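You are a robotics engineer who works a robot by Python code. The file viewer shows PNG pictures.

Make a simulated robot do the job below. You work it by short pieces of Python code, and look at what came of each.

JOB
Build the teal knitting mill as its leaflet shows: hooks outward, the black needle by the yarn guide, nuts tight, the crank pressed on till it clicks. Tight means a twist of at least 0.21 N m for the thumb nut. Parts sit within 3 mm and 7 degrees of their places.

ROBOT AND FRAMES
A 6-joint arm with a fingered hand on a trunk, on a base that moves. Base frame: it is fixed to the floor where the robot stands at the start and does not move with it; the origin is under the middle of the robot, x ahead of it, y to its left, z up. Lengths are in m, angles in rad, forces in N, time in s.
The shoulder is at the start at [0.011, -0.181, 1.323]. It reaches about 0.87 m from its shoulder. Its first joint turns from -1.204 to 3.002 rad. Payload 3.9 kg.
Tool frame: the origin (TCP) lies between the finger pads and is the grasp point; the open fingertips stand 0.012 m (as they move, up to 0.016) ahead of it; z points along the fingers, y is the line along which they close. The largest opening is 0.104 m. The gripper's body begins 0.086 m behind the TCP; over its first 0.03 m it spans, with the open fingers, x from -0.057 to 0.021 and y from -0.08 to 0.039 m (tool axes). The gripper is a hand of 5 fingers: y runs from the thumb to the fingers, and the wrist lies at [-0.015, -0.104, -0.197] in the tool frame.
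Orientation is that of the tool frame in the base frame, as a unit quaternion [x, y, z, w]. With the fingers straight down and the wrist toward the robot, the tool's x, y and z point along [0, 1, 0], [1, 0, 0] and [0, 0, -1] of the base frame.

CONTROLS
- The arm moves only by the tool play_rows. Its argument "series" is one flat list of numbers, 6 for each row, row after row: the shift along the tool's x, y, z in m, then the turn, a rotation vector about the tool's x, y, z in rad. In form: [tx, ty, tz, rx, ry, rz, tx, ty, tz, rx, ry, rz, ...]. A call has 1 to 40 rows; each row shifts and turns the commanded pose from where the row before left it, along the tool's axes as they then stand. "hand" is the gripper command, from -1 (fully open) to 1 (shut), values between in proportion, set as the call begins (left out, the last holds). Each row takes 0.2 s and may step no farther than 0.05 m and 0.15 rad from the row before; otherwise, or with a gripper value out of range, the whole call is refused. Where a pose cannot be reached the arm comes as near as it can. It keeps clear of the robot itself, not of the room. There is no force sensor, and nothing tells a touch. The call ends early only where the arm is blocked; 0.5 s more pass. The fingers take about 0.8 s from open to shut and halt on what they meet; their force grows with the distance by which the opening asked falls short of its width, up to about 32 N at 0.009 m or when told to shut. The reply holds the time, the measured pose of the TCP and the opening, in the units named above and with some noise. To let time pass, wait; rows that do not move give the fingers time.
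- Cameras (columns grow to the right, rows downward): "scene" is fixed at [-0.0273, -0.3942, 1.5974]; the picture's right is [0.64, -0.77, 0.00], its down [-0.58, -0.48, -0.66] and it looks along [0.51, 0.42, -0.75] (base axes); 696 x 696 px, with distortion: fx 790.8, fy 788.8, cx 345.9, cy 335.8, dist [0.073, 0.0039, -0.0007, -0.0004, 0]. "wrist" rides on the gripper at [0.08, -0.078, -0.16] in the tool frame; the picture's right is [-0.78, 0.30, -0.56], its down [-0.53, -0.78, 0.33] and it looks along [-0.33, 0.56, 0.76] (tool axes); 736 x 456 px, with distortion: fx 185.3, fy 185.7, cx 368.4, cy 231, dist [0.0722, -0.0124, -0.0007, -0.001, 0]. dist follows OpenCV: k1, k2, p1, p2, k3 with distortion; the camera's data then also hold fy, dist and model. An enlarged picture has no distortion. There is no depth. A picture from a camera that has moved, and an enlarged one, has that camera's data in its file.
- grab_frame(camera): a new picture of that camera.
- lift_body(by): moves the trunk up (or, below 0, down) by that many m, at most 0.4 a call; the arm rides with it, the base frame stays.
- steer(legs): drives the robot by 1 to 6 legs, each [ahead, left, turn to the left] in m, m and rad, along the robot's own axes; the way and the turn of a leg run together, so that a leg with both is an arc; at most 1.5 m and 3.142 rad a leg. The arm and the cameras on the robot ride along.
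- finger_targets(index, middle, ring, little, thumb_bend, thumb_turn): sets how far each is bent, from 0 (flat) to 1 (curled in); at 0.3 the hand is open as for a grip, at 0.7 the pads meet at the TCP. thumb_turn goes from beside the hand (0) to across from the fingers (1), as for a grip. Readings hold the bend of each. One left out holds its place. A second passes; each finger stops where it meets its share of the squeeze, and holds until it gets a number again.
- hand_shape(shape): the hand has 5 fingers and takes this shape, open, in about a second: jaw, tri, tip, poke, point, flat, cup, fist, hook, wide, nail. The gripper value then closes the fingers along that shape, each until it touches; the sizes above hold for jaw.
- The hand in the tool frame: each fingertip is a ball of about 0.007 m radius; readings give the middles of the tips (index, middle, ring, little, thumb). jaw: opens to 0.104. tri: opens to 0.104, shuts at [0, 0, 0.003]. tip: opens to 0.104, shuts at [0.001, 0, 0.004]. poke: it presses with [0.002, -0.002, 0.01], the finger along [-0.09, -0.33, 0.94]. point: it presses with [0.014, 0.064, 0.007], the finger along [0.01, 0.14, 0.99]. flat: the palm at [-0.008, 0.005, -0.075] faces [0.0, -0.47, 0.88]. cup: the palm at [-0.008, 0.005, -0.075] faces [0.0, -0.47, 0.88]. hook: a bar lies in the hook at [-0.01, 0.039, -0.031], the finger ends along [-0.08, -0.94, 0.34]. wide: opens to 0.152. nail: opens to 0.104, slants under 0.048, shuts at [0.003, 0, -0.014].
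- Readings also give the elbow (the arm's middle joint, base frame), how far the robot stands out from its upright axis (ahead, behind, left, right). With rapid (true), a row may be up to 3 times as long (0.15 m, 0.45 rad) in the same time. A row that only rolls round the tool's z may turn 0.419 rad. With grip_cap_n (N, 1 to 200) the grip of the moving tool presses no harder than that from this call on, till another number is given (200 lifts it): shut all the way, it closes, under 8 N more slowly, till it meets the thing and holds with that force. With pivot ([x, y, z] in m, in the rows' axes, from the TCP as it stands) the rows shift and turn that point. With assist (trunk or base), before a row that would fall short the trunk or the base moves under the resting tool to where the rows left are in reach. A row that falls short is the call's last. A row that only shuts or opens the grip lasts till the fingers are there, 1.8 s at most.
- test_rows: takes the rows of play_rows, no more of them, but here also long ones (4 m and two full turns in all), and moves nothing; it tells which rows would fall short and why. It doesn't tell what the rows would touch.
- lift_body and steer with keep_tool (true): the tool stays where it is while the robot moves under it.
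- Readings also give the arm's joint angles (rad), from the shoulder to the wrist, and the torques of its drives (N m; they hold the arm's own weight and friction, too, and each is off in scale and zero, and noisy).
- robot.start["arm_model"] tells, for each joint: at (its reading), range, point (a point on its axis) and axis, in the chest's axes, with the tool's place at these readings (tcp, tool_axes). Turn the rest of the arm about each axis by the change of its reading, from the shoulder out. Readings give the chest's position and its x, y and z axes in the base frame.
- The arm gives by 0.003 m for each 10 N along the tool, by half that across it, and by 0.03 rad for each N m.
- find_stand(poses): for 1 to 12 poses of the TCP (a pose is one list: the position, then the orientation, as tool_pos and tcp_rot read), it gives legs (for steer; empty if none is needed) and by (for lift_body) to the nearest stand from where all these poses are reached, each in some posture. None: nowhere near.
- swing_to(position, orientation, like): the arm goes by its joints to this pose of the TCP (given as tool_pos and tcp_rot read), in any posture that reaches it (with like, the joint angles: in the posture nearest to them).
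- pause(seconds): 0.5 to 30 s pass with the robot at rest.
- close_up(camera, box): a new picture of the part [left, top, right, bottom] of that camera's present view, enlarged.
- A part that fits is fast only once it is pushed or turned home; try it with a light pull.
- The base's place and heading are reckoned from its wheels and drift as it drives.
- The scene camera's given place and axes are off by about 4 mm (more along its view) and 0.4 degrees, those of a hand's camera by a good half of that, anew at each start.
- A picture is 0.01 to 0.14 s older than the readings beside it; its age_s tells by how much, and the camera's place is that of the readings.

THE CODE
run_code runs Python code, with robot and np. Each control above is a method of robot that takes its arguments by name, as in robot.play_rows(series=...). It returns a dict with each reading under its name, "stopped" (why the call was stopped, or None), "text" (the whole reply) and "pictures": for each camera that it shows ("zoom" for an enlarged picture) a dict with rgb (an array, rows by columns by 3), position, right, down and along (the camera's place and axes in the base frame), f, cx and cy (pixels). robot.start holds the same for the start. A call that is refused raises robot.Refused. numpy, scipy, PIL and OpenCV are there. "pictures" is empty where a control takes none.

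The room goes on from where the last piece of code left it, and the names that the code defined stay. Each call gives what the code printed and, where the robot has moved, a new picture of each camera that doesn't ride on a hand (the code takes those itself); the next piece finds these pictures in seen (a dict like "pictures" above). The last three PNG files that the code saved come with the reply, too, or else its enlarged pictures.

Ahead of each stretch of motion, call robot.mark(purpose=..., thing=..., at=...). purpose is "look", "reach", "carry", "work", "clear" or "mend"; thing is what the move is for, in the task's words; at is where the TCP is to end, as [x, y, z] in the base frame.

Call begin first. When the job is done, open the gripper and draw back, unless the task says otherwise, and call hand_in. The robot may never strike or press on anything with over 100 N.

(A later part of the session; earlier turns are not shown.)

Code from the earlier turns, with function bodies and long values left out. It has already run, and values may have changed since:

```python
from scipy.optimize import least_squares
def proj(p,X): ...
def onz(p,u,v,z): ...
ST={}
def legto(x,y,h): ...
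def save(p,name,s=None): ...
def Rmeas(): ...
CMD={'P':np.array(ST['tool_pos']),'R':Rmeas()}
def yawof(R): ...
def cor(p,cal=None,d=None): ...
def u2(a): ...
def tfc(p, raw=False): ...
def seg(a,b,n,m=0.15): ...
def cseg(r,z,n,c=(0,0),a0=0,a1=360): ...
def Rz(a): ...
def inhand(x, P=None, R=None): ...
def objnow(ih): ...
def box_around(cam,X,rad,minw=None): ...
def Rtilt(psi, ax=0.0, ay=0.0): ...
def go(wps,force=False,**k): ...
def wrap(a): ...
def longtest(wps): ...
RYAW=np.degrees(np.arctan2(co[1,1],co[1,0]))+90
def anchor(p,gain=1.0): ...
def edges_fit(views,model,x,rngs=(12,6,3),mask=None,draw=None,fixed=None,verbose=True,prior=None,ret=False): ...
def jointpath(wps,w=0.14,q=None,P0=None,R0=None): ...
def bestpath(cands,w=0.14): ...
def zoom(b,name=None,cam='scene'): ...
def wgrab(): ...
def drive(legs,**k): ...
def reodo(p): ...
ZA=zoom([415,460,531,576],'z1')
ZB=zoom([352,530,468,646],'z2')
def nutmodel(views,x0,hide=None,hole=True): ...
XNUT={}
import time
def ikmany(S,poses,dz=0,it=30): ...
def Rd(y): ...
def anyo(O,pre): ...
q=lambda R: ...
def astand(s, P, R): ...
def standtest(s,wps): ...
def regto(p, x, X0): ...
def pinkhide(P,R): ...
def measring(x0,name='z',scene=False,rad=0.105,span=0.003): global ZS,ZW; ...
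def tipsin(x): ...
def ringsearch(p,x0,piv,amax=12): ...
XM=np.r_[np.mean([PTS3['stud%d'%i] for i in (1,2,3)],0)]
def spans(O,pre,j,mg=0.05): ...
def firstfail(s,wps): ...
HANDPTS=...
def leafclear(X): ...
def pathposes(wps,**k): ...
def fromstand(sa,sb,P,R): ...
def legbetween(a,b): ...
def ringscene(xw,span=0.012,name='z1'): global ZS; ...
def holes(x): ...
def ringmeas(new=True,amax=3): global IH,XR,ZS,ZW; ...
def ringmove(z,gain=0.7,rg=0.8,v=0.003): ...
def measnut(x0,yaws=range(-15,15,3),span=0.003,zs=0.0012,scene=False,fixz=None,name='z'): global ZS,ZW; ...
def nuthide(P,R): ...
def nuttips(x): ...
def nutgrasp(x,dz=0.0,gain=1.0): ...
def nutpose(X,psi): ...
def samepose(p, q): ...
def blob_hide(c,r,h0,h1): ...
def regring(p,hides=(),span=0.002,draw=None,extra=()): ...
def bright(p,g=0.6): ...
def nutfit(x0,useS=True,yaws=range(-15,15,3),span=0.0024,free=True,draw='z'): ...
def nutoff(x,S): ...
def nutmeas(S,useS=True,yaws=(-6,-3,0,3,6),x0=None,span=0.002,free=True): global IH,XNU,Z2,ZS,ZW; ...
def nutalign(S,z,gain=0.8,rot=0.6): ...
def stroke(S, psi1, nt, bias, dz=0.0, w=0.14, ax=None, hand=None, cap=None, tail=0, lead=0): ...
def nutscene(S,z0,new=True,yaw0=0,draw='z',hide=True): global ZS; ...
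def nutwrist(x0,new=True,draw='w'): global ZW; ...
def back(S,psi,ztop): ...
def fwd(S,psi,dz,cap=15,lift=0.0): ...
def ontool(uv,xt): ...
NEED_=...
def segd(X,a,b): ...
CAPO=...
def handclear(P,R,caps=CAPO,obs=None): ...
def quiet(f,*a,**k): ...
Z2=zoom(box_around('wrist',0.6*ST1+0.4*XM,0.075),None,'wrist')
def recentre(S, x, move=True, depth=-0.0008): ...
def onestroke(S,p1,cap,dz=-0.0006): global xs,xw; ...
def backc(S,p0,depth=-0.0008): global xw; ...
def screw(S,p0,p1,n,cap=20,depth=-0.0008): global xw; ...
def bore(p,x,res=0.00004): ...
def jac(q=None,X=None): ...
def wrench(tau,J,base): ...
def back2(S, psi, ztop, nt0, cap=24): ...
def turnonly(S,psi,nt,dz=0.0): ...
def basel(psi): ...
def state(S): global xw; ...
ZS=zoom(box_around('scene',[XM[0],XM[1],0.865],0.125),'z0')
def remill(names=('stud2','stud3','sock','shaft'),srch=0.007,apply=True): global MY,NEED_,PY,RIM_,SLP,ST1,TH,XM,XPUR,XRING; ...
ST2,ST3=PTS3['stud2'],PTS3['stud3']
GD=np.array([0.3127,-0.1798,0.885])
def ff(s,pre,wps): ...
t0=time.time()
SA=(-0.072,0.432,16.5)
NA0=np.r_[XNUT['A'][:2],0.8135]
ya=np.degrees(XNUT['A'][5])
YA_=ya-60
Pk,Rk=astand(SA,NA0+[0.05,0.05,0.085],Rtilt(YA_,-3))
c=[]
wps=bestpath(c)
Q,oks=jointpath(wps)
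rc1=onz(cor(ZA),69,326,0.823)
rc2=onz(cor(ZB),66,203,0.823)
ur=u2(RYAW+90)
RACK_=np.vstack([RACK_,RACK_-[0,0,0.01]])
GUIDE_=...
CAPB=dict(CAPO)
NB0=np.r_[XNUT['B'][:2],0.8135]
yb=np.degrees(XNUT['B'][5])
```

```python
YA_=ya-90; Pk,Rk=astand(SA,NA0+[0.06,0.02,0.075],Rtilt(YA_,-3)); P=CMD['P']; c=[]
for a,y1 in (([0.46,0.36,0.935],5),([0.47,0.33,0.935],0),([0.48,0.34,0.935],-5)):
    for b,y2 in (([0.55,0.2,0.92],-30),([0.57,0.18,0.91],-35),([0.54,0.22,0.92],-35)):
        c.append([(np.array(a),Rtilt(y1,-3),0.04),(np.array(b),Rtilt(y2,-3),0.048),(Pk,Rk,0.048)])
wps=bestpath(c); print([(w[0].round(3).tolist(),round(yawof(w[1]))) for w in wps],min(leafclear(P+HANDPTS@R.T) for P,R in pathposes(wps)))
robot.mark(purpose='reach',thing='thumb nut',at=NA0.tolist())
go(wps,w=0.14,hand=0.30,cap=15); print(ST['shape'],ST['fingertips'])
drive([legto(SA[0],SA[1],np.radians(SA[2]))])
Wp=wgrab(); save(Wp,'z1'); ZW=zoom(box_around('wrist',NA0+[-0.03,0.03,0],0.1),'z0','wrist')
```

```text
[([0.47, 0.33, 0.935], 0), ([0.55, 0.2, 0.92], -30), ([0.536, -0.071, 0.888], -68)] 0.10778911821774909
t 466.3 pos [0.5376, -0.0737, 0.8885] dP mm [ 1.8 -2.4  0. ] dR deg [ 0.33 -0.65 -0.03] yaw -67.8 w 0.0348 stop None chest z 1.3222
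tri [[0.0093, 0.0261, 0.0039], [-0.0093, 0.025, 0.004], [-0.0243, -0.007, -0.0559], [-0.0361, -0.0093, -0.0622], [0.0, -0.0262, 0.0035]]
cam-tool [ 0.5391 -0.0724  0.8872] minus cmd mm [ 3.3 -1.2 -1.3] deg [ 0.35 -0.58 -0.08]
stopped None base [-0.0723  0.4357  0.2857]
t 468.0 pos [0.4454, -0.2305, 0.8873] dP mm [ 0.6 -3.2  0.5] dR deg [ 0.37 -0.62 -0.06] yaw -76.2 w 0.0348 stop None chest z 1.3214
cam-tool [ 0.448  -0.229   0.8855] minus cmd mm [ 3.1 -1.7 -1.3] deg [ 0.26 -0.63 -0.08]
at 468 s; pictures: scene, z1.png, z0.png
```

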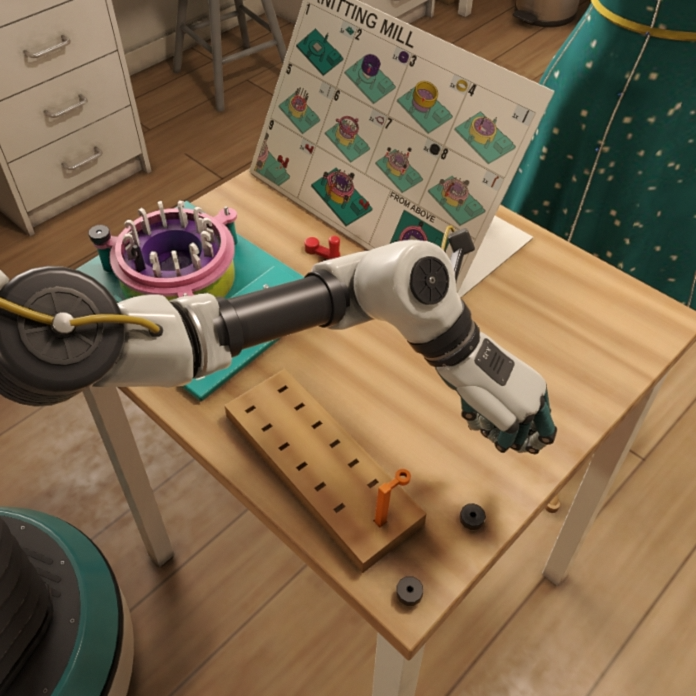

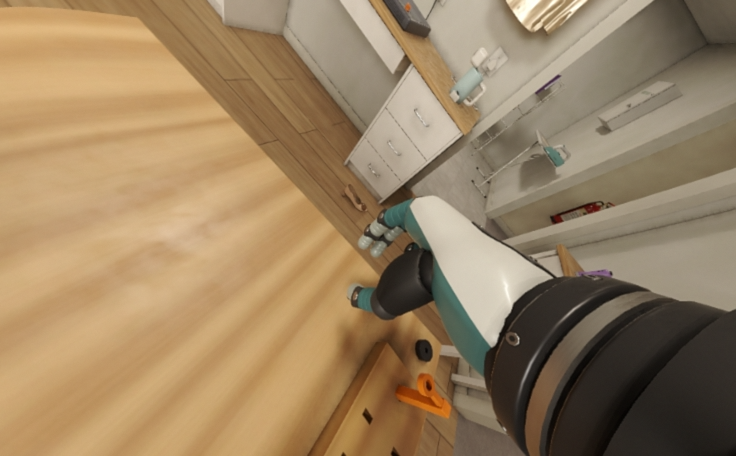

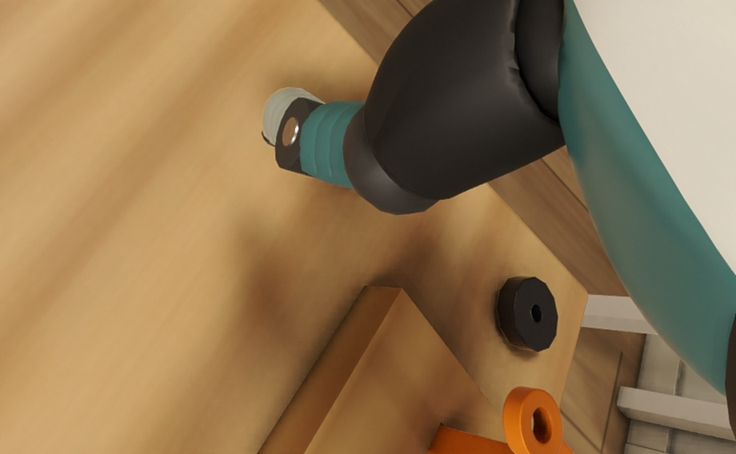

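```python
q=cor(ZW); NB0=np.r_[onz(cor(ZB),348,356,0.8135)[:2],0.8135]; print(NB0)
obs=[(NB0,(537,313)),(rc1,(402,289)),(np.array([0.3367,-0.1843,0.8876]),(541,424))]
for X,uv in obs: print((X-onz(q,*uv,X[2]))*1e3)
f=lambda d:np.r_[np.concatenate([proj(cor(ZW,None,d),X)-uv for X,uv in obs])/1.0,d[2]/0.001,d[3:5]/0.0015,d[5]/0.002]
s=least_squares(f,np.zeros(6),x_scale=0.001); print(s.x*1e3,s.fun.round(1)); ZW['d']=s.x.copy(); ZW['d'][2:5]=0; reodo(ZW); ZW.pop('d'); Wp=wgrab(); anchor(Wp)
R=Rtilt(YA_,-3); go([(NA0+[0.018,-0.003,0.045],R,0.035),(NA0+[0.001,0,0.017],R,0.02)])
x=measnut(np.r_[NA0,XNUT['A'][3:6]],yaws=(0,)); e=nuttips(x)
```

```text
[ 0.2732 -0.2472  0.8135]
[ 2.6953 -1.7906  0.    ]
[ 2.1187 -1.9116  0.    ]
[ 1.6362 -0.5944  0.    ]
[ 2.9305 -0.1266  1.2304 -1.389  -0.5606  1.6218] [-0.9 -1.7  1.1 -1.7 -0.   2.2  1.2 -0.9 -0.4  0.8]
odometry fix {'th': np.float64(0.7651577848542026), 't': array([ 0.0076, -0.0003,  0.    ])}
cam-tool [ 0.4511 -0.2292  0.8855] minus cmd mm [ 3.1 -1.6 -1.3] deg [ 0.27 -0.63 -0.08]
t 470.4 pos [0.386, -0.2502, 0.8335] dP mm [-0.2 -0.3  3. ] dR deg [ 0.09 -0.68  0.17] yaw -76.0 w 0.0348 stop None chest z 1.3215
pos [ 0.3867 -0.2491  0.8142] yaw 13.76 tilt(x,y) [0. 0.] [] ['98/108 med 0.29']
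nut top in tool (mm) [-1.  -2.2 17.8] tips r [29.4 27.8 24.7] ang [ -70. -108.   88.] z [15.5 15.1 13.1] tool-cmd [ 1.6 -0.3  1.6]
at 470 s; pictures: scene, z0.png
```

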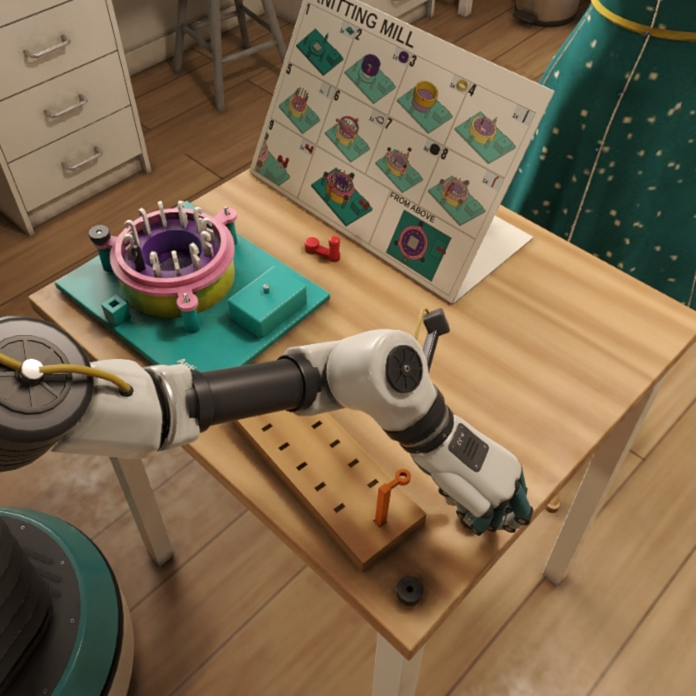

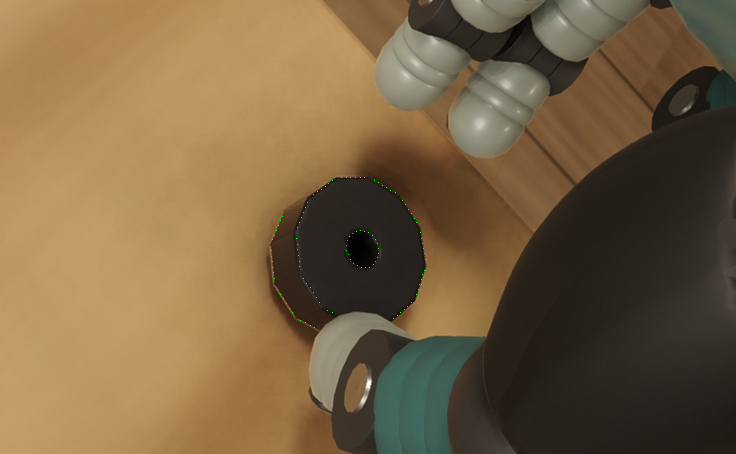

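```python
nutgrasp(x,dz=0.0002)
go([(CMD['P']+[0,0,0.0001],None)],hand=1,cap=15,tail=2,ease=False); print(ST['fingertips'])
x=measnut(x,yaws=(-6,-3,0,3,6),span=0.002); e=nuttips(x)
XNU=x.copy(); anchor(ZW); IH=inhand(XNU); NYAW0=np.degrees(XNU[5])-yawof(CMD['R'])
P=CMD['P']; c=[]
for a,y1 in (([0.46,-0.17,0.875],-65),([0.47,-0.15,0.87],-60),([0.45,-0.15,0.87],-65)):
  for b,y2 in (([0.50,0.0,0.89],-40),([0.48,0.02,0.895],-45),([0.47,0.0,0.885],-50),([0.51,0.03,0.895],-30)):
    for cc,y3 in (([0.44,0.125,0.91],-20),([0.43,0.13,0.91],-10),([0.45,0.12,0.91],-25)):
        c.append([(P+[0.002,-0.001,0.012],None,0.012),(P+[0.022,0,0.04],None,0.03),nutpose(a,y1)+(0.045,),nutpose(b,y2)+(0.045,),nutpose(cc,y3)+(0.04,),nutpose(ST3+[0,0,0.027],0)+(0.025,),nutpose(ST3+[0,0,0.019],0)+(0.008,)])
wps=bestpath(c); print([(w[0].round(3).tolist(),None if w[1] is None else round(yawof(w[1]))) for w in wps]); Q,oks=jointpath(wps,0.14); print(Q[::3].round(2))
print(longtest([(w[0],CMD['R'] if w[1] is None else w[1]) for w in wps]+[nutpose(ST3+[0,0,0.002],y) for y in (2,-30,-60,-75,-87)]))
print(min(min(min(v) for v in handclear(P_,R_,CAPB,(GUIDE_,NEED_)).values()) for P_,R_ in pathposes(wps,w=0.14)))
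```

```text
t 471.3 pos [0.3831, -0.2494, 0.8144] dP mm [-2.  -0.9  2.5] dR deg [ 0.31 -0.65  0.18] yaw -76.0 w 0.0348 stop None chest z 1.3215
t 472.8 pos [0.3832, -0.2495, 0.8148] dP mm [-1.9 -1.   2.8] dR deg [ 0.2  -0.67  0.06] yaw -76.2 w 0.0183 stop None chest z 1.3215
[[0.0102, 0.0169, 0.0052], [-0.0074, 0.0168, 0.0038], [-0.0255, -0.0061, -0.0606], [-0.0362, -0.0075, -0.0669], [0.0007, -0.0177, 0.0027]]
pos [ 0.3872 -0.2474  0.8169] yaw 17.84 tilt(x,y) [0. 0.] [] ['68/88 med 0.37']
nut top in tool (mm) [ 2.1 -0.8 -2.6] tips r [19.8 20.2 16.7] ang [ -70. -122.   91.] z [-6.7 -5.6 -6.2] tool-cmd [ 0.3 -0.3  2.3]
[([0.387, -0.25, 0.826], None), ([0.407, -0.249, 0.854], None), ([0.469, -0.152, 0.867], -60), ([0.51, 0.028, 0.892], -30), ([0.431, 0.128, 0.907], -10), ([0.378, 0.186, 0.902], 0), ([0.378, 0.186, 0.894], 0)]
[[-0.    0.89  0.82  0.25 -0.85  1.44]
 [ 0.04  0.92  0.84  0.28 -0.92  1.4 ]
 [ 0.04  0.9   1.06  0.25 -1.01  1.32]
 [ 0.    0.84  1.34  0.21 -1.07  1.17]
 [ 0.05  0.71  1.53  0.18 -1.11  0.91]
 [-0.21  0.76  1.89  0.22 -1.12  0.88]
 [-0.33  0.7   2.08  0.18 -1.12  0.79]
 [-0.37  0.59  2.14  0.14 -1.11  0.67]]
every row is in reach
13.1
at 473 s; pictures: scene, z0.png
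```

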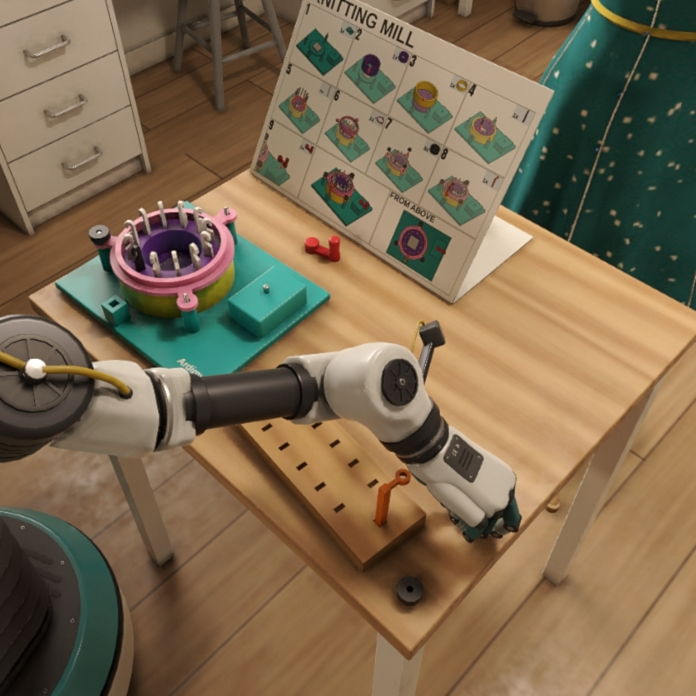

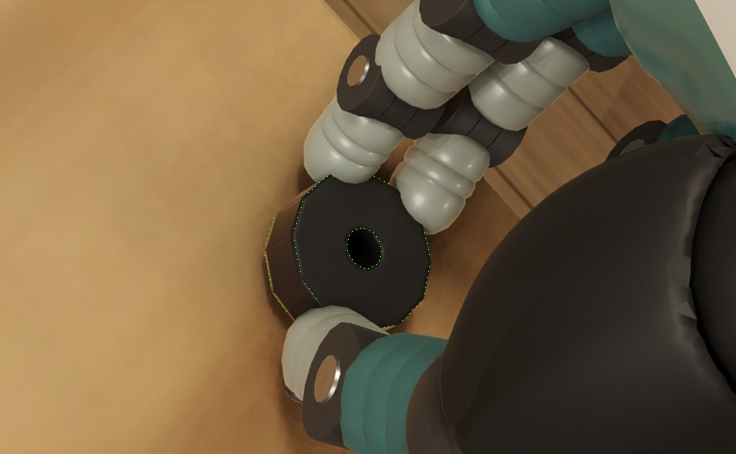

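```python
x0=x.copy(); C=cor(ZW)['position']; x0[:3]=C+(x[:3]-C)*(0.8142-C[2])/(x[2]-C[2]); m=nutmodel([ZW],x0,nuthide(*tfc(ZW))); XNU=edges_fit([bright(ZW)],nutmodel([ZW],x0,nuthide(*tfc(ZW))) if False else (lambda xx,p:m(xx,ZW)),x0,rngs=(4,2.5),fixed=[2,3,4]); nuttips(XNU)
IH=inhand(XNU); NYAW0=np.degrees(XNU[5])-yawof(CMD['R'])
wps=[(P+[0.002,-0.001,0.012],None,0.012),(P+[0.022,0,0.04],None,0.03),nutpose([0.47,-0.15,0.87],-60)+(0.045,),nutpose([0.51,0.03,0.895],-30)+(0.045,),nutpose([0.43,0.13,0.91],-10)+(0.04,),nutpose(ST3+[0,0,0.027],0)+(0.025,),nutpose(ST3+[0,0,0.020],0)+(0.007,)]
robot.mark(purpose='carry',thing='thumb nut',at=(ST3+[0,0,0.006]).tolist())
go(wps,w=0.14,tail=1); print(ST['fingertips'])
def nutmeas(S,useS=True,yaws=(-6,-3,0,3,6),x0=None,span=0.002,free=True,rspan=0.002):
    global ZW,ZS,XNU,IH,Z2
    x0=objnow(IH) if x0 is None else x0
    ZW=zoom(box_around('wrist',x0[:3]-[0,0,0.01],0.04),None,'wrist'); Z2=zoom(box_around('wrist',0.6*S+0.4*XM,0.075),None,'wrist')
    ZS=zoom(box_around('scene',x0[:3]-[0,0,0.01],0.03),None)
    regring(Z2,[blob_hide(x0,0.018,x0[2]-0.014,x0[2])],span=rspan,draw='r'); ZW['d']=Z2['d']; Pt,Rt=tfc(ZW); x0=x0.copy()
    if rspan>0.002: x0[:3]+=Pt-CMD['P']
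    x=nutfit(x0,False,yaws,span,free)
    if useS: x=nutfit(x,True,(0,),0.0008,free)
    else: save(bright(ZS),'z1')
    XNU=x; nuttips(x); IH=inhand(x); return nutoff(x,S)
o=nutmeas(ST3,yaws=range(-15,15,3),span=0.0028,rspan=0.005)
```

```text
pos [ 0.3862 -0.2492  0.8142] yaw 18.36 tilt(x,y) [0. 0.] [] ['61/93 med 0.57']
nut top in tool (mm) [0.6 0.6 0.2] tips r [19.1 18.2 18.1] ang [ -64. -120.   85.] z [-4.  -2.8 -3.5] tool-cmd [0. 0. 0.]
t 478.3 pos [0.3733, 0.188, 0.9004] dP mm [-3.5  0.3  2.4] dR deg [ 0.27 -0.81  0.04] yaw 0.0 w 0.0184 stop None chest z 1.3231
[[0.0105, 0.0149, 0.0041], [-0.0081, 0.0159, 0.0029], [-0.0253, -0.0052, -0.0647], [-0.0373, -0.0048, -0.0693], [0.0007, -0.0177, 0.0027]]
regring [-2.5 -0.3  0.3  0.7  0.  -1.5] inliers 0.90 of 217
pos [0.3726 0.1892 0.8987] yaw 92.90 tilt(x,y) [-0.16 -1.47] [] ['80/93 med 0.37']
pos [0.3724 0.1896 0.8994] yaw 92.53 tilt(x,y) [-0.77  0.44] [] ['65/89 med 0.53', '68/89 med 0.35']
nut top in tool (mm) [ 0.9  0.4 -0. ] tips r [17.5 18.  18. ] ang [ -59. -123.   88.] z [-3.2 -2.2 -3.7] tool-cmd [-4.9  0.9  1.3]
collar minus stud top (mm) [-4.83  1.08  7.52] top [-5.02  1.19 21.51] tilt [-0.8  0.4]
at 478 s; pictures: scene, r0.png, z0.png, z1.png
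```

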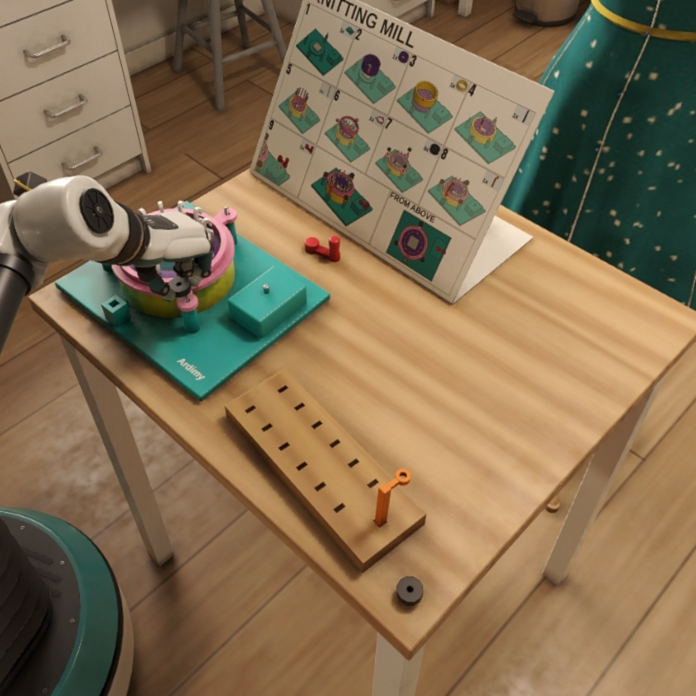

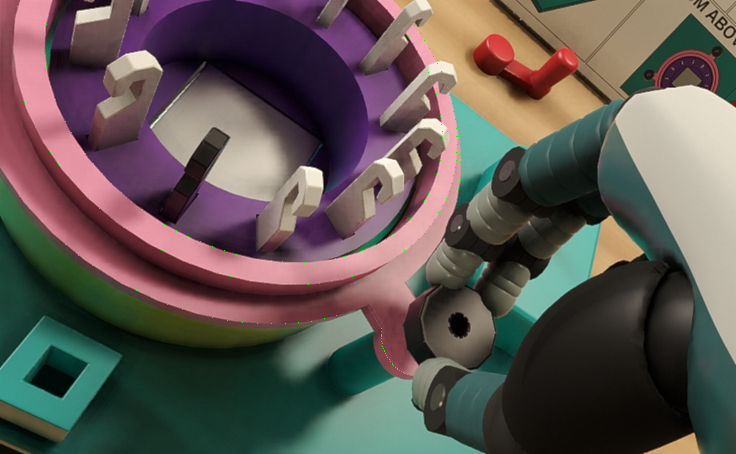

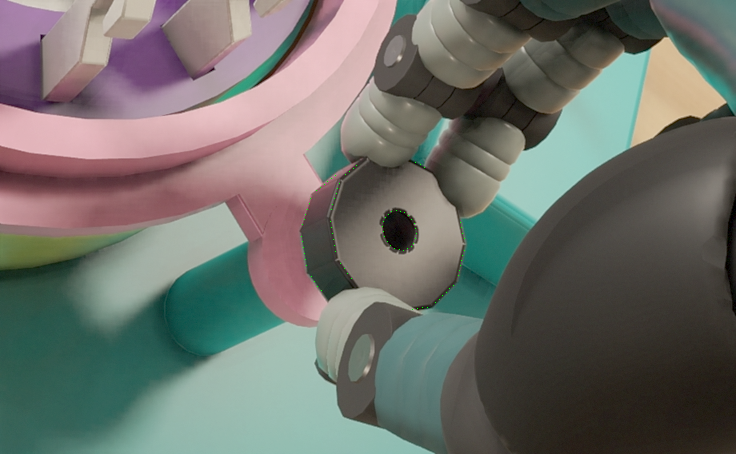

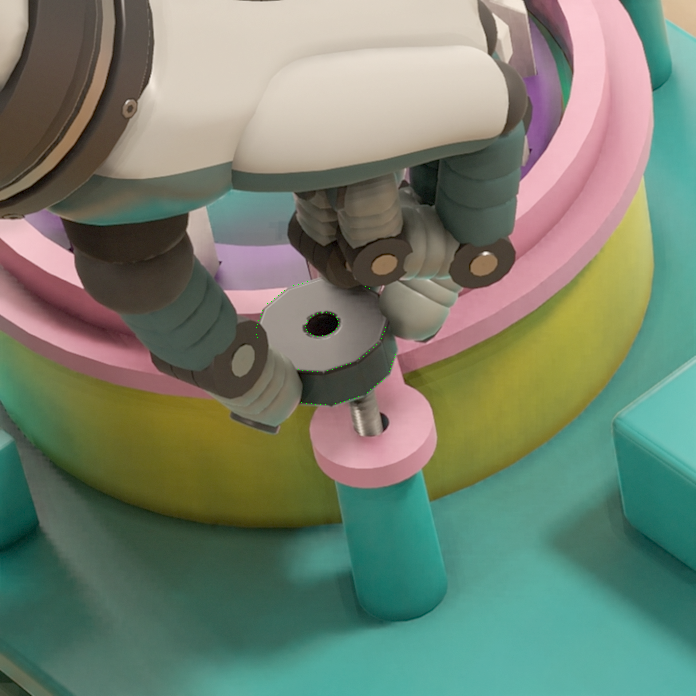

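```python
Zt=dict(Z2); Zt['d']=np.r_[Z2['d'][:2],0,0,0,0]; reodo(Zt); IH=inhand(XNU)
nutalign(ST3,0.002,0.85); o=nutmeas(ST3)
```

```text
odometry fix {'th': np.float64(0.7651577848542026), 't': array([ 0.0051, -0.0005,  0.    ])}
collar minus stud top (mm) [-4.83  1.08  7.52] top [-5.02  1.19 21.51] tilt [-0.8  0.4]
t 479.2 pos [0.3745, 0.1887, 0.8947] dP mm [-4.   2.2  2.2] dR deg [ 0.16 -0.62 -0.04] yaw -0.1 w 0.0184 stop None chest z 1.3231
regring [-0.5 -0.6  0.9  0.4  0.  -1.7] inliers 0.92 of 213
pos [0.3761 0.1882 0.8932] yaw 92.58 tilt(x,y) [ 0.85 -1.14] [] ['74/87 med 0.26']
pos [0.3758 0.1889 0.8945] yaw 93.36 tilt(x,y) [0.52 1.05] [] ['69/87 med 0.43', '63/89 med 0.47']
nut top in tool (mm) [ 1.1  0.3 -0.6] tips r [17.6 18.2 17.8] ang [ -61. -124.   87.] z [-3.5 -2.8 -4.5] tool-cmd [-3.   1.3  1.4]
collar minus stud top (mm) [-1.73  0.25  2.65] top [-1.6   0.5  16.64] tilt [0.5 1. ]
at 479 s; pictures: scene, r0.png, z0.png, z1.png
```

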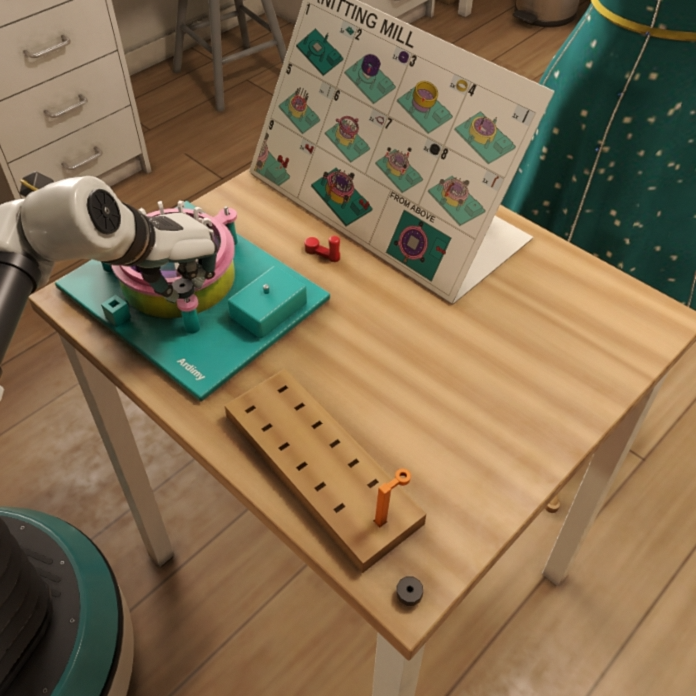

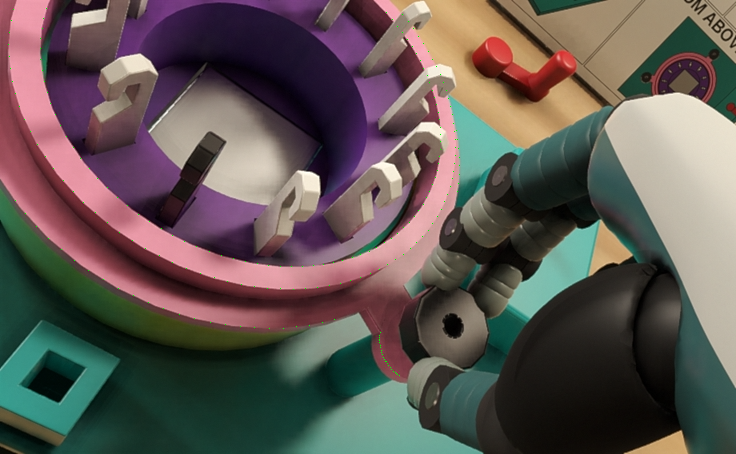

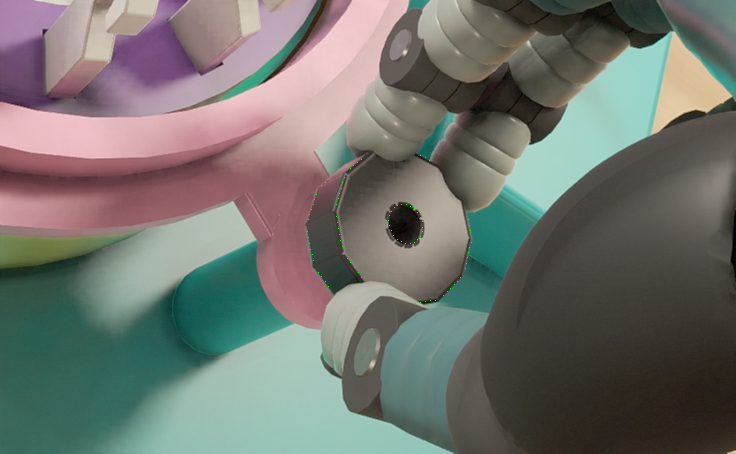

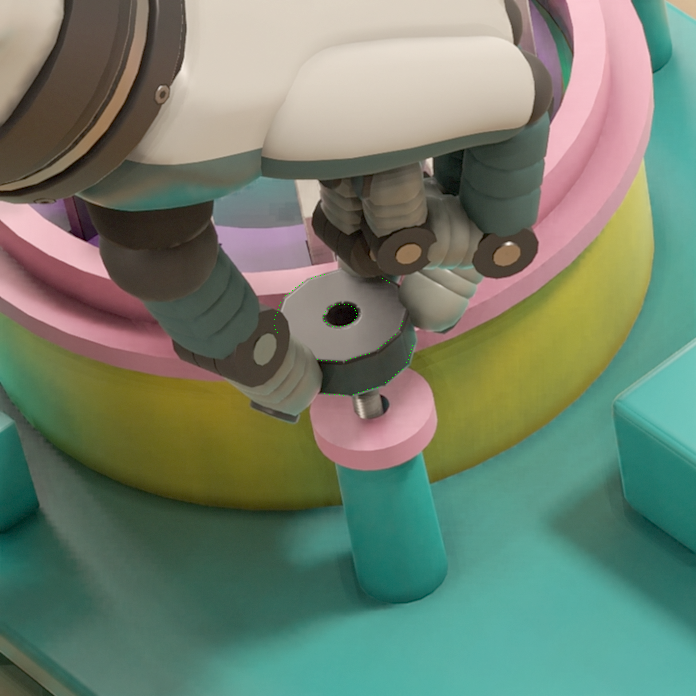

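```python
P=CMD['P']+[0.0017,-0.0001,0]
go([(P+[0,0,-0.0006],None),(P+[0,0,-0.0015],None),(P+[0,0,-0.0065],None,0.0018)],ease=False,tail=1); print(ST['fingertips'],ST['joint torques'])
o=nutmeas(ST3,span=0.0028)
```

```text
t 480.5 pos [0.3774, 0.1877, 0.8927] dP mm [-2.8  1.3  6.7] dR deg [ 0.16 -0.94  0.04] yaw 0.0 w 0.0191 stop None chest z 1.3214
[[0.0087, 0.0167, 0.0036], [-0.0093, 0.0158, 0.0022], [-0.0253, -0.0052, -0.0647], [-0.0373, -0.0048, -0.0693], [0.0007, -0.0177, 0.0027]] [1.09, 7.15, 0.19, 3.79, -0.44, 0.16, -0.03]
regring [ 0.8 -1.1 -0.2  0.5  0.1 -0.1] inliers 0.90 of 194
pos [0.3792 0.1885 0.892 ] yaw 91.94 tilt(x,y) [ 1.86 -0.4 ] [] ['64/80 med 0.25']
pos [0.3792 0.1888 0.8924] yaw 92.34 tilt(x,y) [1.68 0.8 ] [] ['57/85 med 0.31', '77/91 med 0.26']
nut top in tool (mm) [ 0.5  1.1 -1.2] tips r [18.  17.9 18.3] ang [ -65. -125.   87.] z [-3.2 -2.3 -5.6] tool-cmd [-2.   1.9  5.1]
collar minus stud top (mm) [1.34 0.21 0.58] top [ 1.75  0.4  14.58] tilt [1.7 0.8]
at 481 s; pictures: scene, r0.png, z0.png, z1.png
```

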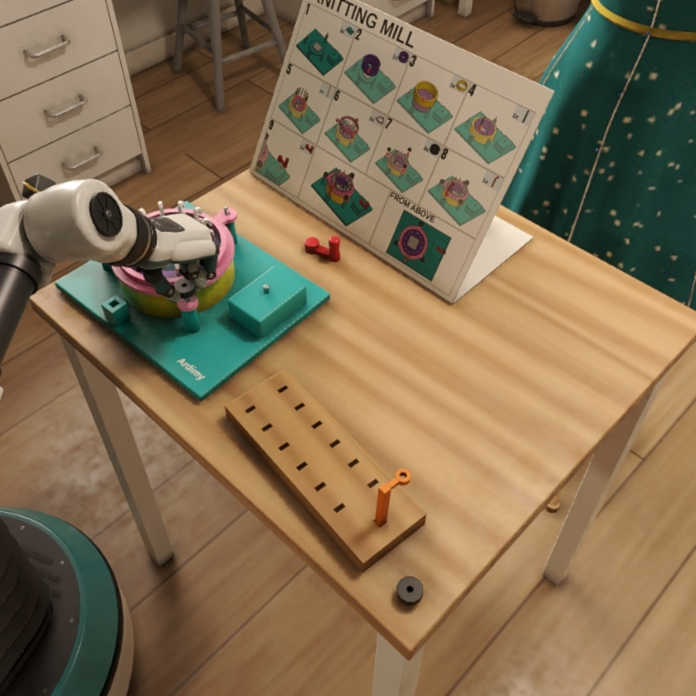

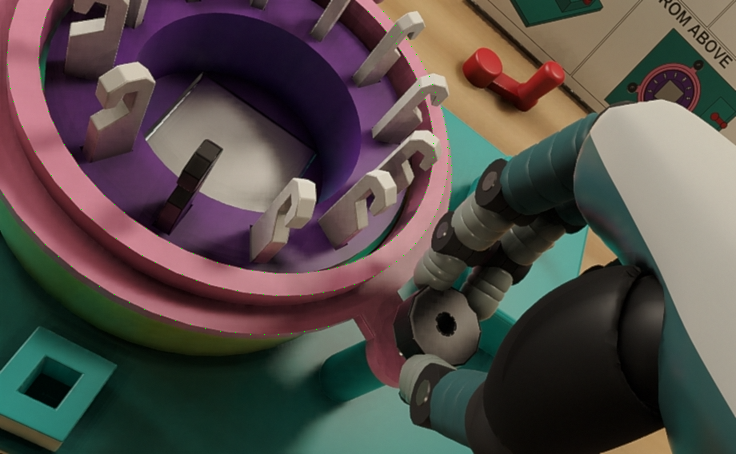

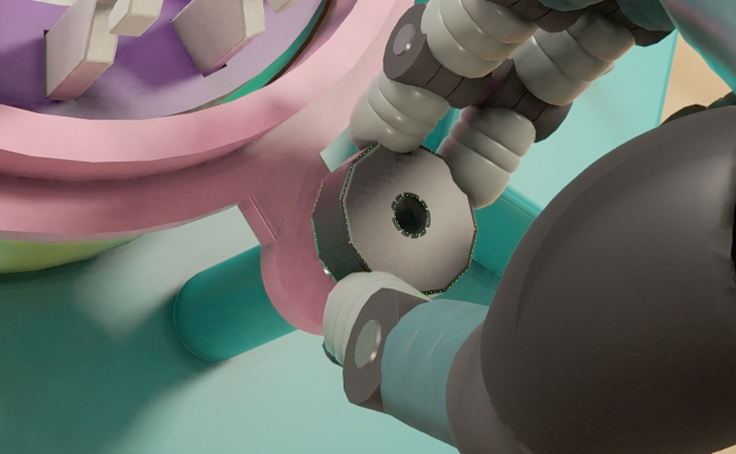

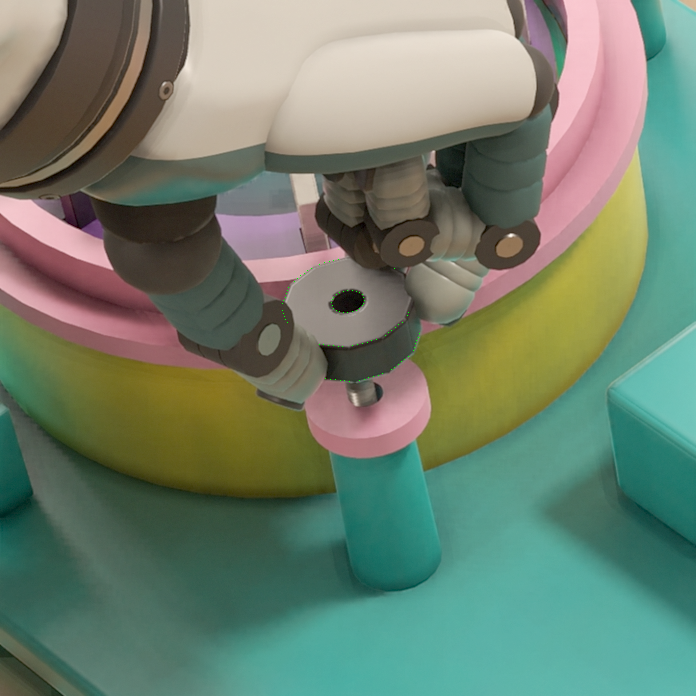

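```python
P=CMD['P']
go([(P+[0,0,0.0028],None),(P+[-0.0008,-0.0001,0.0032],None),(P+[-0.0014,-0.0002,0.003],None),(P+[-0.0014,-0.0002,0.0],None,0.0015)],ease=False,tail=1); print(ST['fingertips'],ST['joint torques'])
o=nutmeas(ST3,x0=XNU-[0.001,0,0.002,0,0,0],span=0.0016)
```

```text
t 482.1 pos [0.3748, 0.1868, 0.8876] dP mm [-4.   0.6  1.6] dR deg [ 0.08 -0.54 -0.04] yaw -0.1 w 0.0183 stop None chest z 1.3214
[[0.0087, 0.0167, 0.0036], [-0.0093, 0.0158, 0.0022], [-0.0253, -0.0052, -0.0647], [-0.0373, -0.0048, -0.0693], [0.0007, -0.0177, 0.0027]] [3.36, 7.11, 0.17, 5.81, -1.2, 0.74, -0.07]
regring [ 0.  -0.8  0.1  0.3  0.1 -0.3] inliers 0.90 of 209
pos [0.377  0.1874 0.8856] yaw 93.78 tilt(x,y) [-0.63 -1.38] [] ['67/92 med 0.28']
pos [0.3764 0.1882 0.8874] yaw 92.24 tilt(x,y) [-1.24  1.  ] [] ['58/90 med 0.60', '80/90 med 0.26']
nut top in tool (mm) [ 0.7  0.9 -0.3] tips r [17.9 18.  18.5] ang [ -65. -126.   87.] z [-3.1 -2.2 -3.6] tool-cmd [-3.3  1.3  1.1]
collar minus stud top (mm) [-0.69 -0.42 -4.4 ] top [-0.99 -0.18  9.59] tilt [-1.2  1. ]
at 482 s; pictures: scene, r0.png, z0.png, z1.png
```

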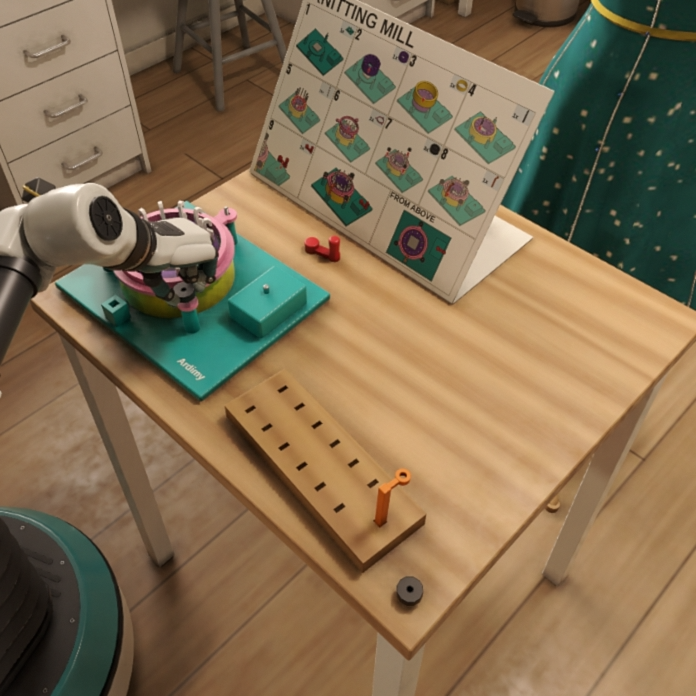

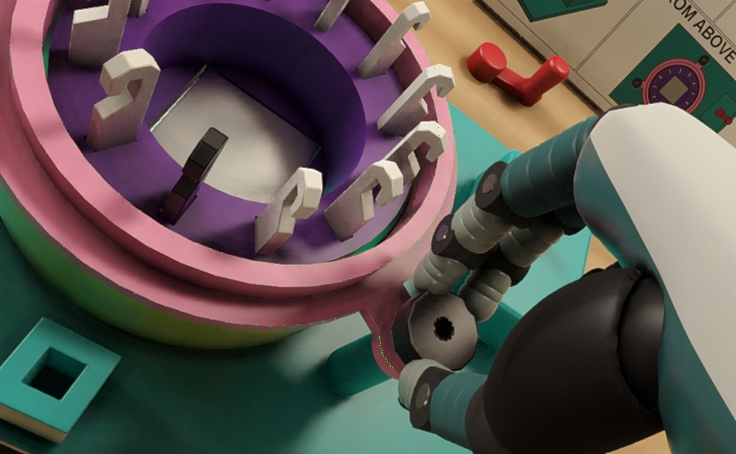

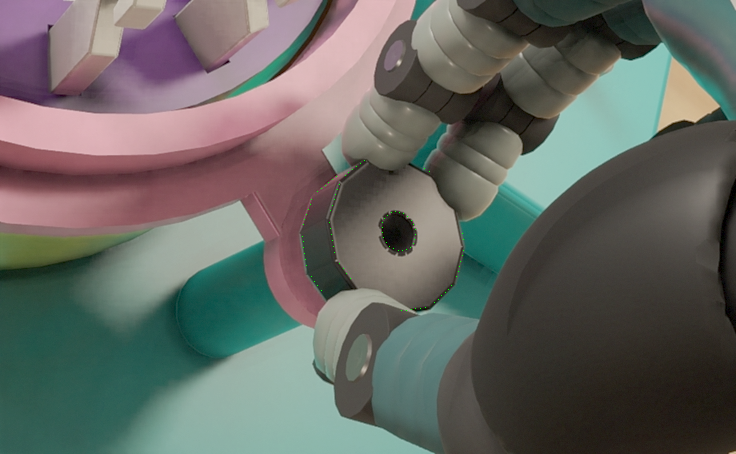

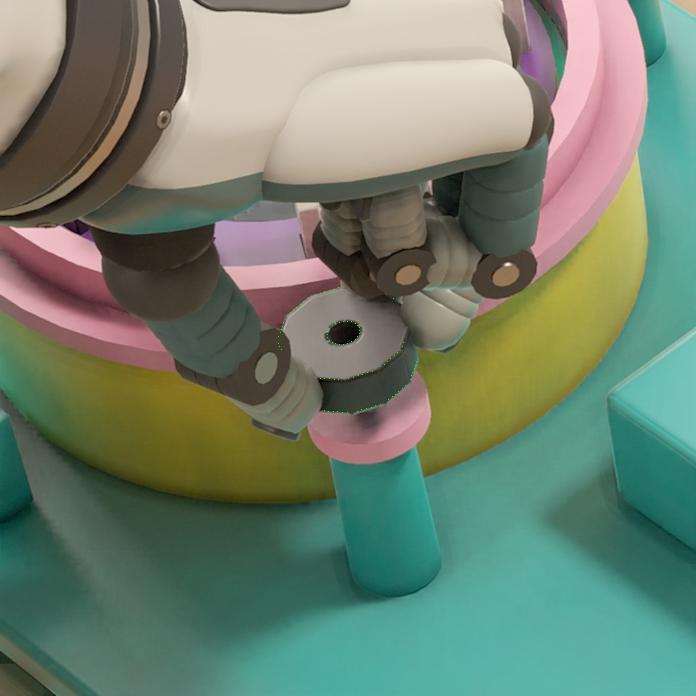

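```python
CMD['P']=CMD['P']+[-0.0030,0.0013,0.0011]
robot.mark(purpose='work',thing='thumb nut',at=(ST3+[0,0,0.004]).tolist())
go([(CMD['P']+[0.0005,0.0002,-0.005],None,0.0017)],ease=False,tail=0); print(ST['joint torques'])
NB_=np.zeros(3); xs=np.r_[ST3[:2],0.8838,0,0,XNU[5]]
stroke(ST3,-86,np.array([0.0007,0.0008,0]),NB_,dz=-0.0002); print(ST['fingertips'],ST['joint torques'])
xs[5]-=np.radians(86); xs[2]-=0.00024; xw=nutwrist(xs); save(bright(zoom(box_around('scene',ST3,0.03),None)),'z1')
```

```text
t 483.2 pos [0.3757, 0.1865, 0.8845] dP mm [-0.6 -1.2  2.4] dR deg [ 0.32 -0.78 -0.03] yaw -0.1 w 0.0175 stop None chest z 1.3216
[2.47, 6.64, 0.28, 4.42, -0.85, 0.15, -0.17]
t 486.0 pos [0.3766, 0.1883, 0.884] dP mm [-0.1 -0.8  2.1] dR deg [-0.07 -0.93 -0.12] yaw -86.2 w 0.0169 stop None chest z 1.3241
[[0.0094, 0.0153, 0.0041], [-0.009, 0.0155, 0.004], [-0.0253, -0.0052, -0.0647], [-0.0373, -0.0048, -0.0693], [-0.0014, -0.0187, 0.0026]] [8.63, 1.75, 0.12, 4.96, -0.71, 0.35, 0.02]
nut top in tool (mm) [ 0.2  0.4 -1.5] tips r [17.8 17.8 18.9] ang [ -64. -126.   89.] z [-4.6 -4.8 -5.1] tool-cmd [ 0.6 -1.2  1.8]
wrist: z 0.8852 yaw 9.6 off [ 0.  -0.8] tilt [ 0.2 -0.2]
at 486 s; pictures: scene, w0.png, z1.png
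```

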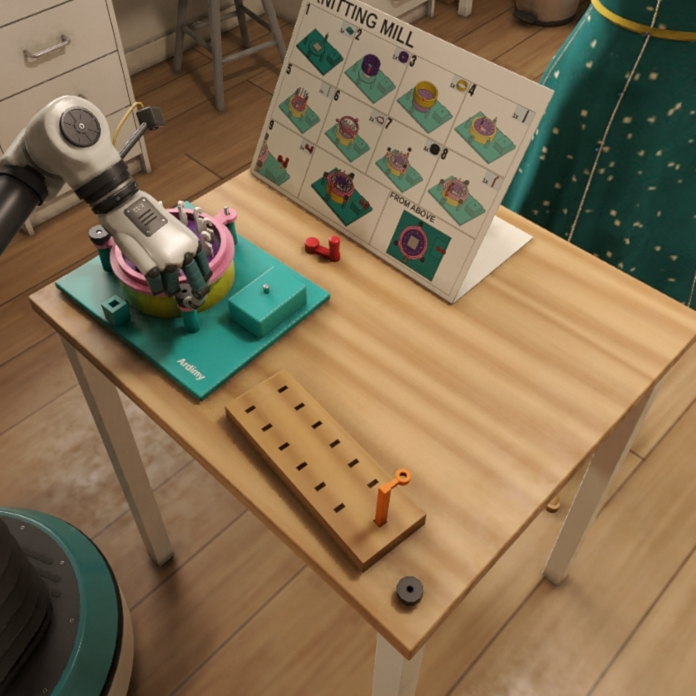

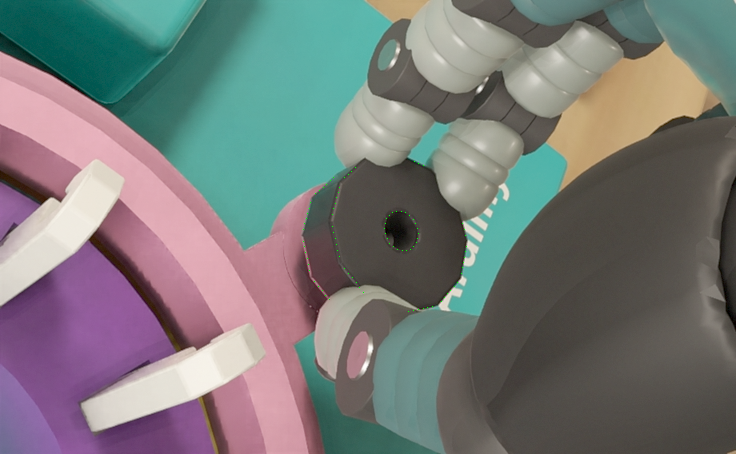

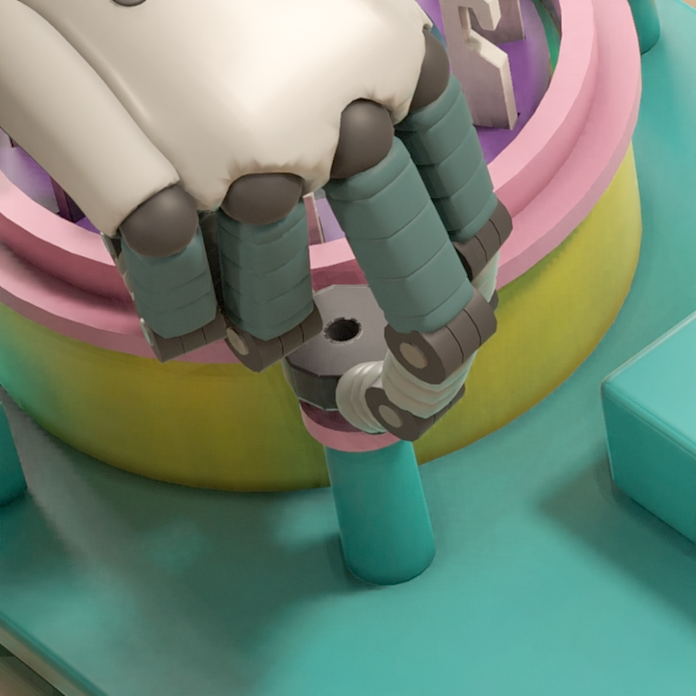

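```python
NTL=np.array([0.0004,0.0002,-0.0008]); xs[5]=xw[5]; RUN=dict(n=1,turn=83.,tq=[np.array(ST['joint torques'])],open=[]); BORE=[]
def openmeas(S,scene=True):
    # hand open at the start of a stroke: height (scene), angle and centring (wrist)
    global xs,xw
    z0=xs[2]; y0=xs[5]; fit=''
    if scene:
        x=quiet(nutscene,S,z0,True,np.degrees(y0)); fit='z %.5f (%+.2f) off %s'%(x[2],(x[2]-z0)*1e3,((x[:2]-S[:2])*1e3).round(1))
        if abs(x[2]-z0)<0.0008: xs[2]=x[2]
        else: fit+=' ?'
    xw=quiet(nutwrist,xs); P,R=tfc(ZW); e=R.T@(xw[:3]-P); lag=wrap(np.degrees(xw[5]-y0)); xs[5]=xw[5]; RUN['turn']-=lag; RUN['open'].append(np.array(ST['joint torques'])); BORE.append(bore(ZW,xw))
    print('  open: %s turned %.0f lag %.1f nut in tool %s'%(fit,RUN['turn'],lag,(e*1e3).round(1))); return e
def cyc(S,p0,p1,cap=18,scene=True,depth=-0.0008,isopen=False):
    if not isopen: quiet(back,S,p0,xs[2]+depth-0.0005)
    e=openmeas(S,scene); err=e-np.r_[NTL[:2],depth]; big=np.abs(err[:2]).max()>0.0022 or abs(err[2])>0.0025; Rb=CMD['R'].copy()
    if big: quiet(recentre,S,xw,True,depth); print('  recentred')
    quiet(fwd,S,p1,-0.0006,cap)
    if not big: CMD['P']=CMD['P']-0.5*(Rb@err)
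    xs[5]-=np.radians(p0-p1); xs[2]-=0.001*(p0-p1)/360; RUN['turn']+=p0-p1; RUN['n']+=1; tq=np.array(ST['joint torques'])
    w,_,s_=wrench(tq,jac(),np.mean(RUN['tq'],0)); tx=np.array(ST['fingertips'])[[0,1,4],0]*1e3
    print('#%d t %.0f Tz %.2f F %s dyaw %.2f tips x %s'%(RUN['n'],ST['time'],w[5],(CMD['R'].T@w[:3]).round(1),wrap(yawof(Rmeas())-p1),tx))
    if tx[2]>-3.2 and RUN['turn']<1400: RUN['tq'].append(tq)
    return tx[2],w[5]
for it in range(5):
    tx,T=cyc(ST3,1,-86)
    if tx<-4.5: break
save(np.hstack(BORE[-5:]),'z1')
```

```text
open: z 0.88395 (+0.39) off [ 0.1 -0.1] turned 83 lag 0.2 nut in tool [-0.5 -0.8  0. ]
#2 t 493 Tz -0.03 F [-1.1 -2.4 -1.6] dyaw -0.27 tips x [ 9.4 -9.8 -2. ]
  open: z 0.88372 (+0.01) off [ 0.1 -0.1] turned 168 lag 1.9 nut in tool [ 0.1  0.1 -0.8]
#3 t 501 Tz -0.03 F [ 2.1 -0.6 -4.5] dyaw -0.04 tips x [ 8.8 -9.3 -0.7]
  open: z 0.88350 (+0.02) off [ 0.1 -0. ] turned 250 lag 4.8 nut in tool [ 0.4  0.3 -1.1]
#4 t 509 Tz 0.05 F [ 3.9  3.8 -1. ] dyaw -0.04 tips x [ 7.6 -8.8 -0.7]
  open: z 0.88326 (+0.01) off [ 0.1 -0. ] turned 336 lag 1.1 nut in tool [ 1.8 -1.1 -2.7]
#5 t 516 Tz 0.02 F [ 2.1 -0.6 -0.5] dyaw 0.18 tips x [ 8.5 -8.6 -1.9]
  open: z 0.88303 (+0.01) off [ 0.1 -0. ] turned 423 lag 0.4 nut in tool [-0.2  1.1 -0.7]
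#6 t 524 Tz -0.02 F [-0.5  0.8 -2.4] dyaw -0.28 tips x [ 9.3 -8.7 -1. ]
at 524 s; pictures: scene, z0.png, w0.png, z1.png
```

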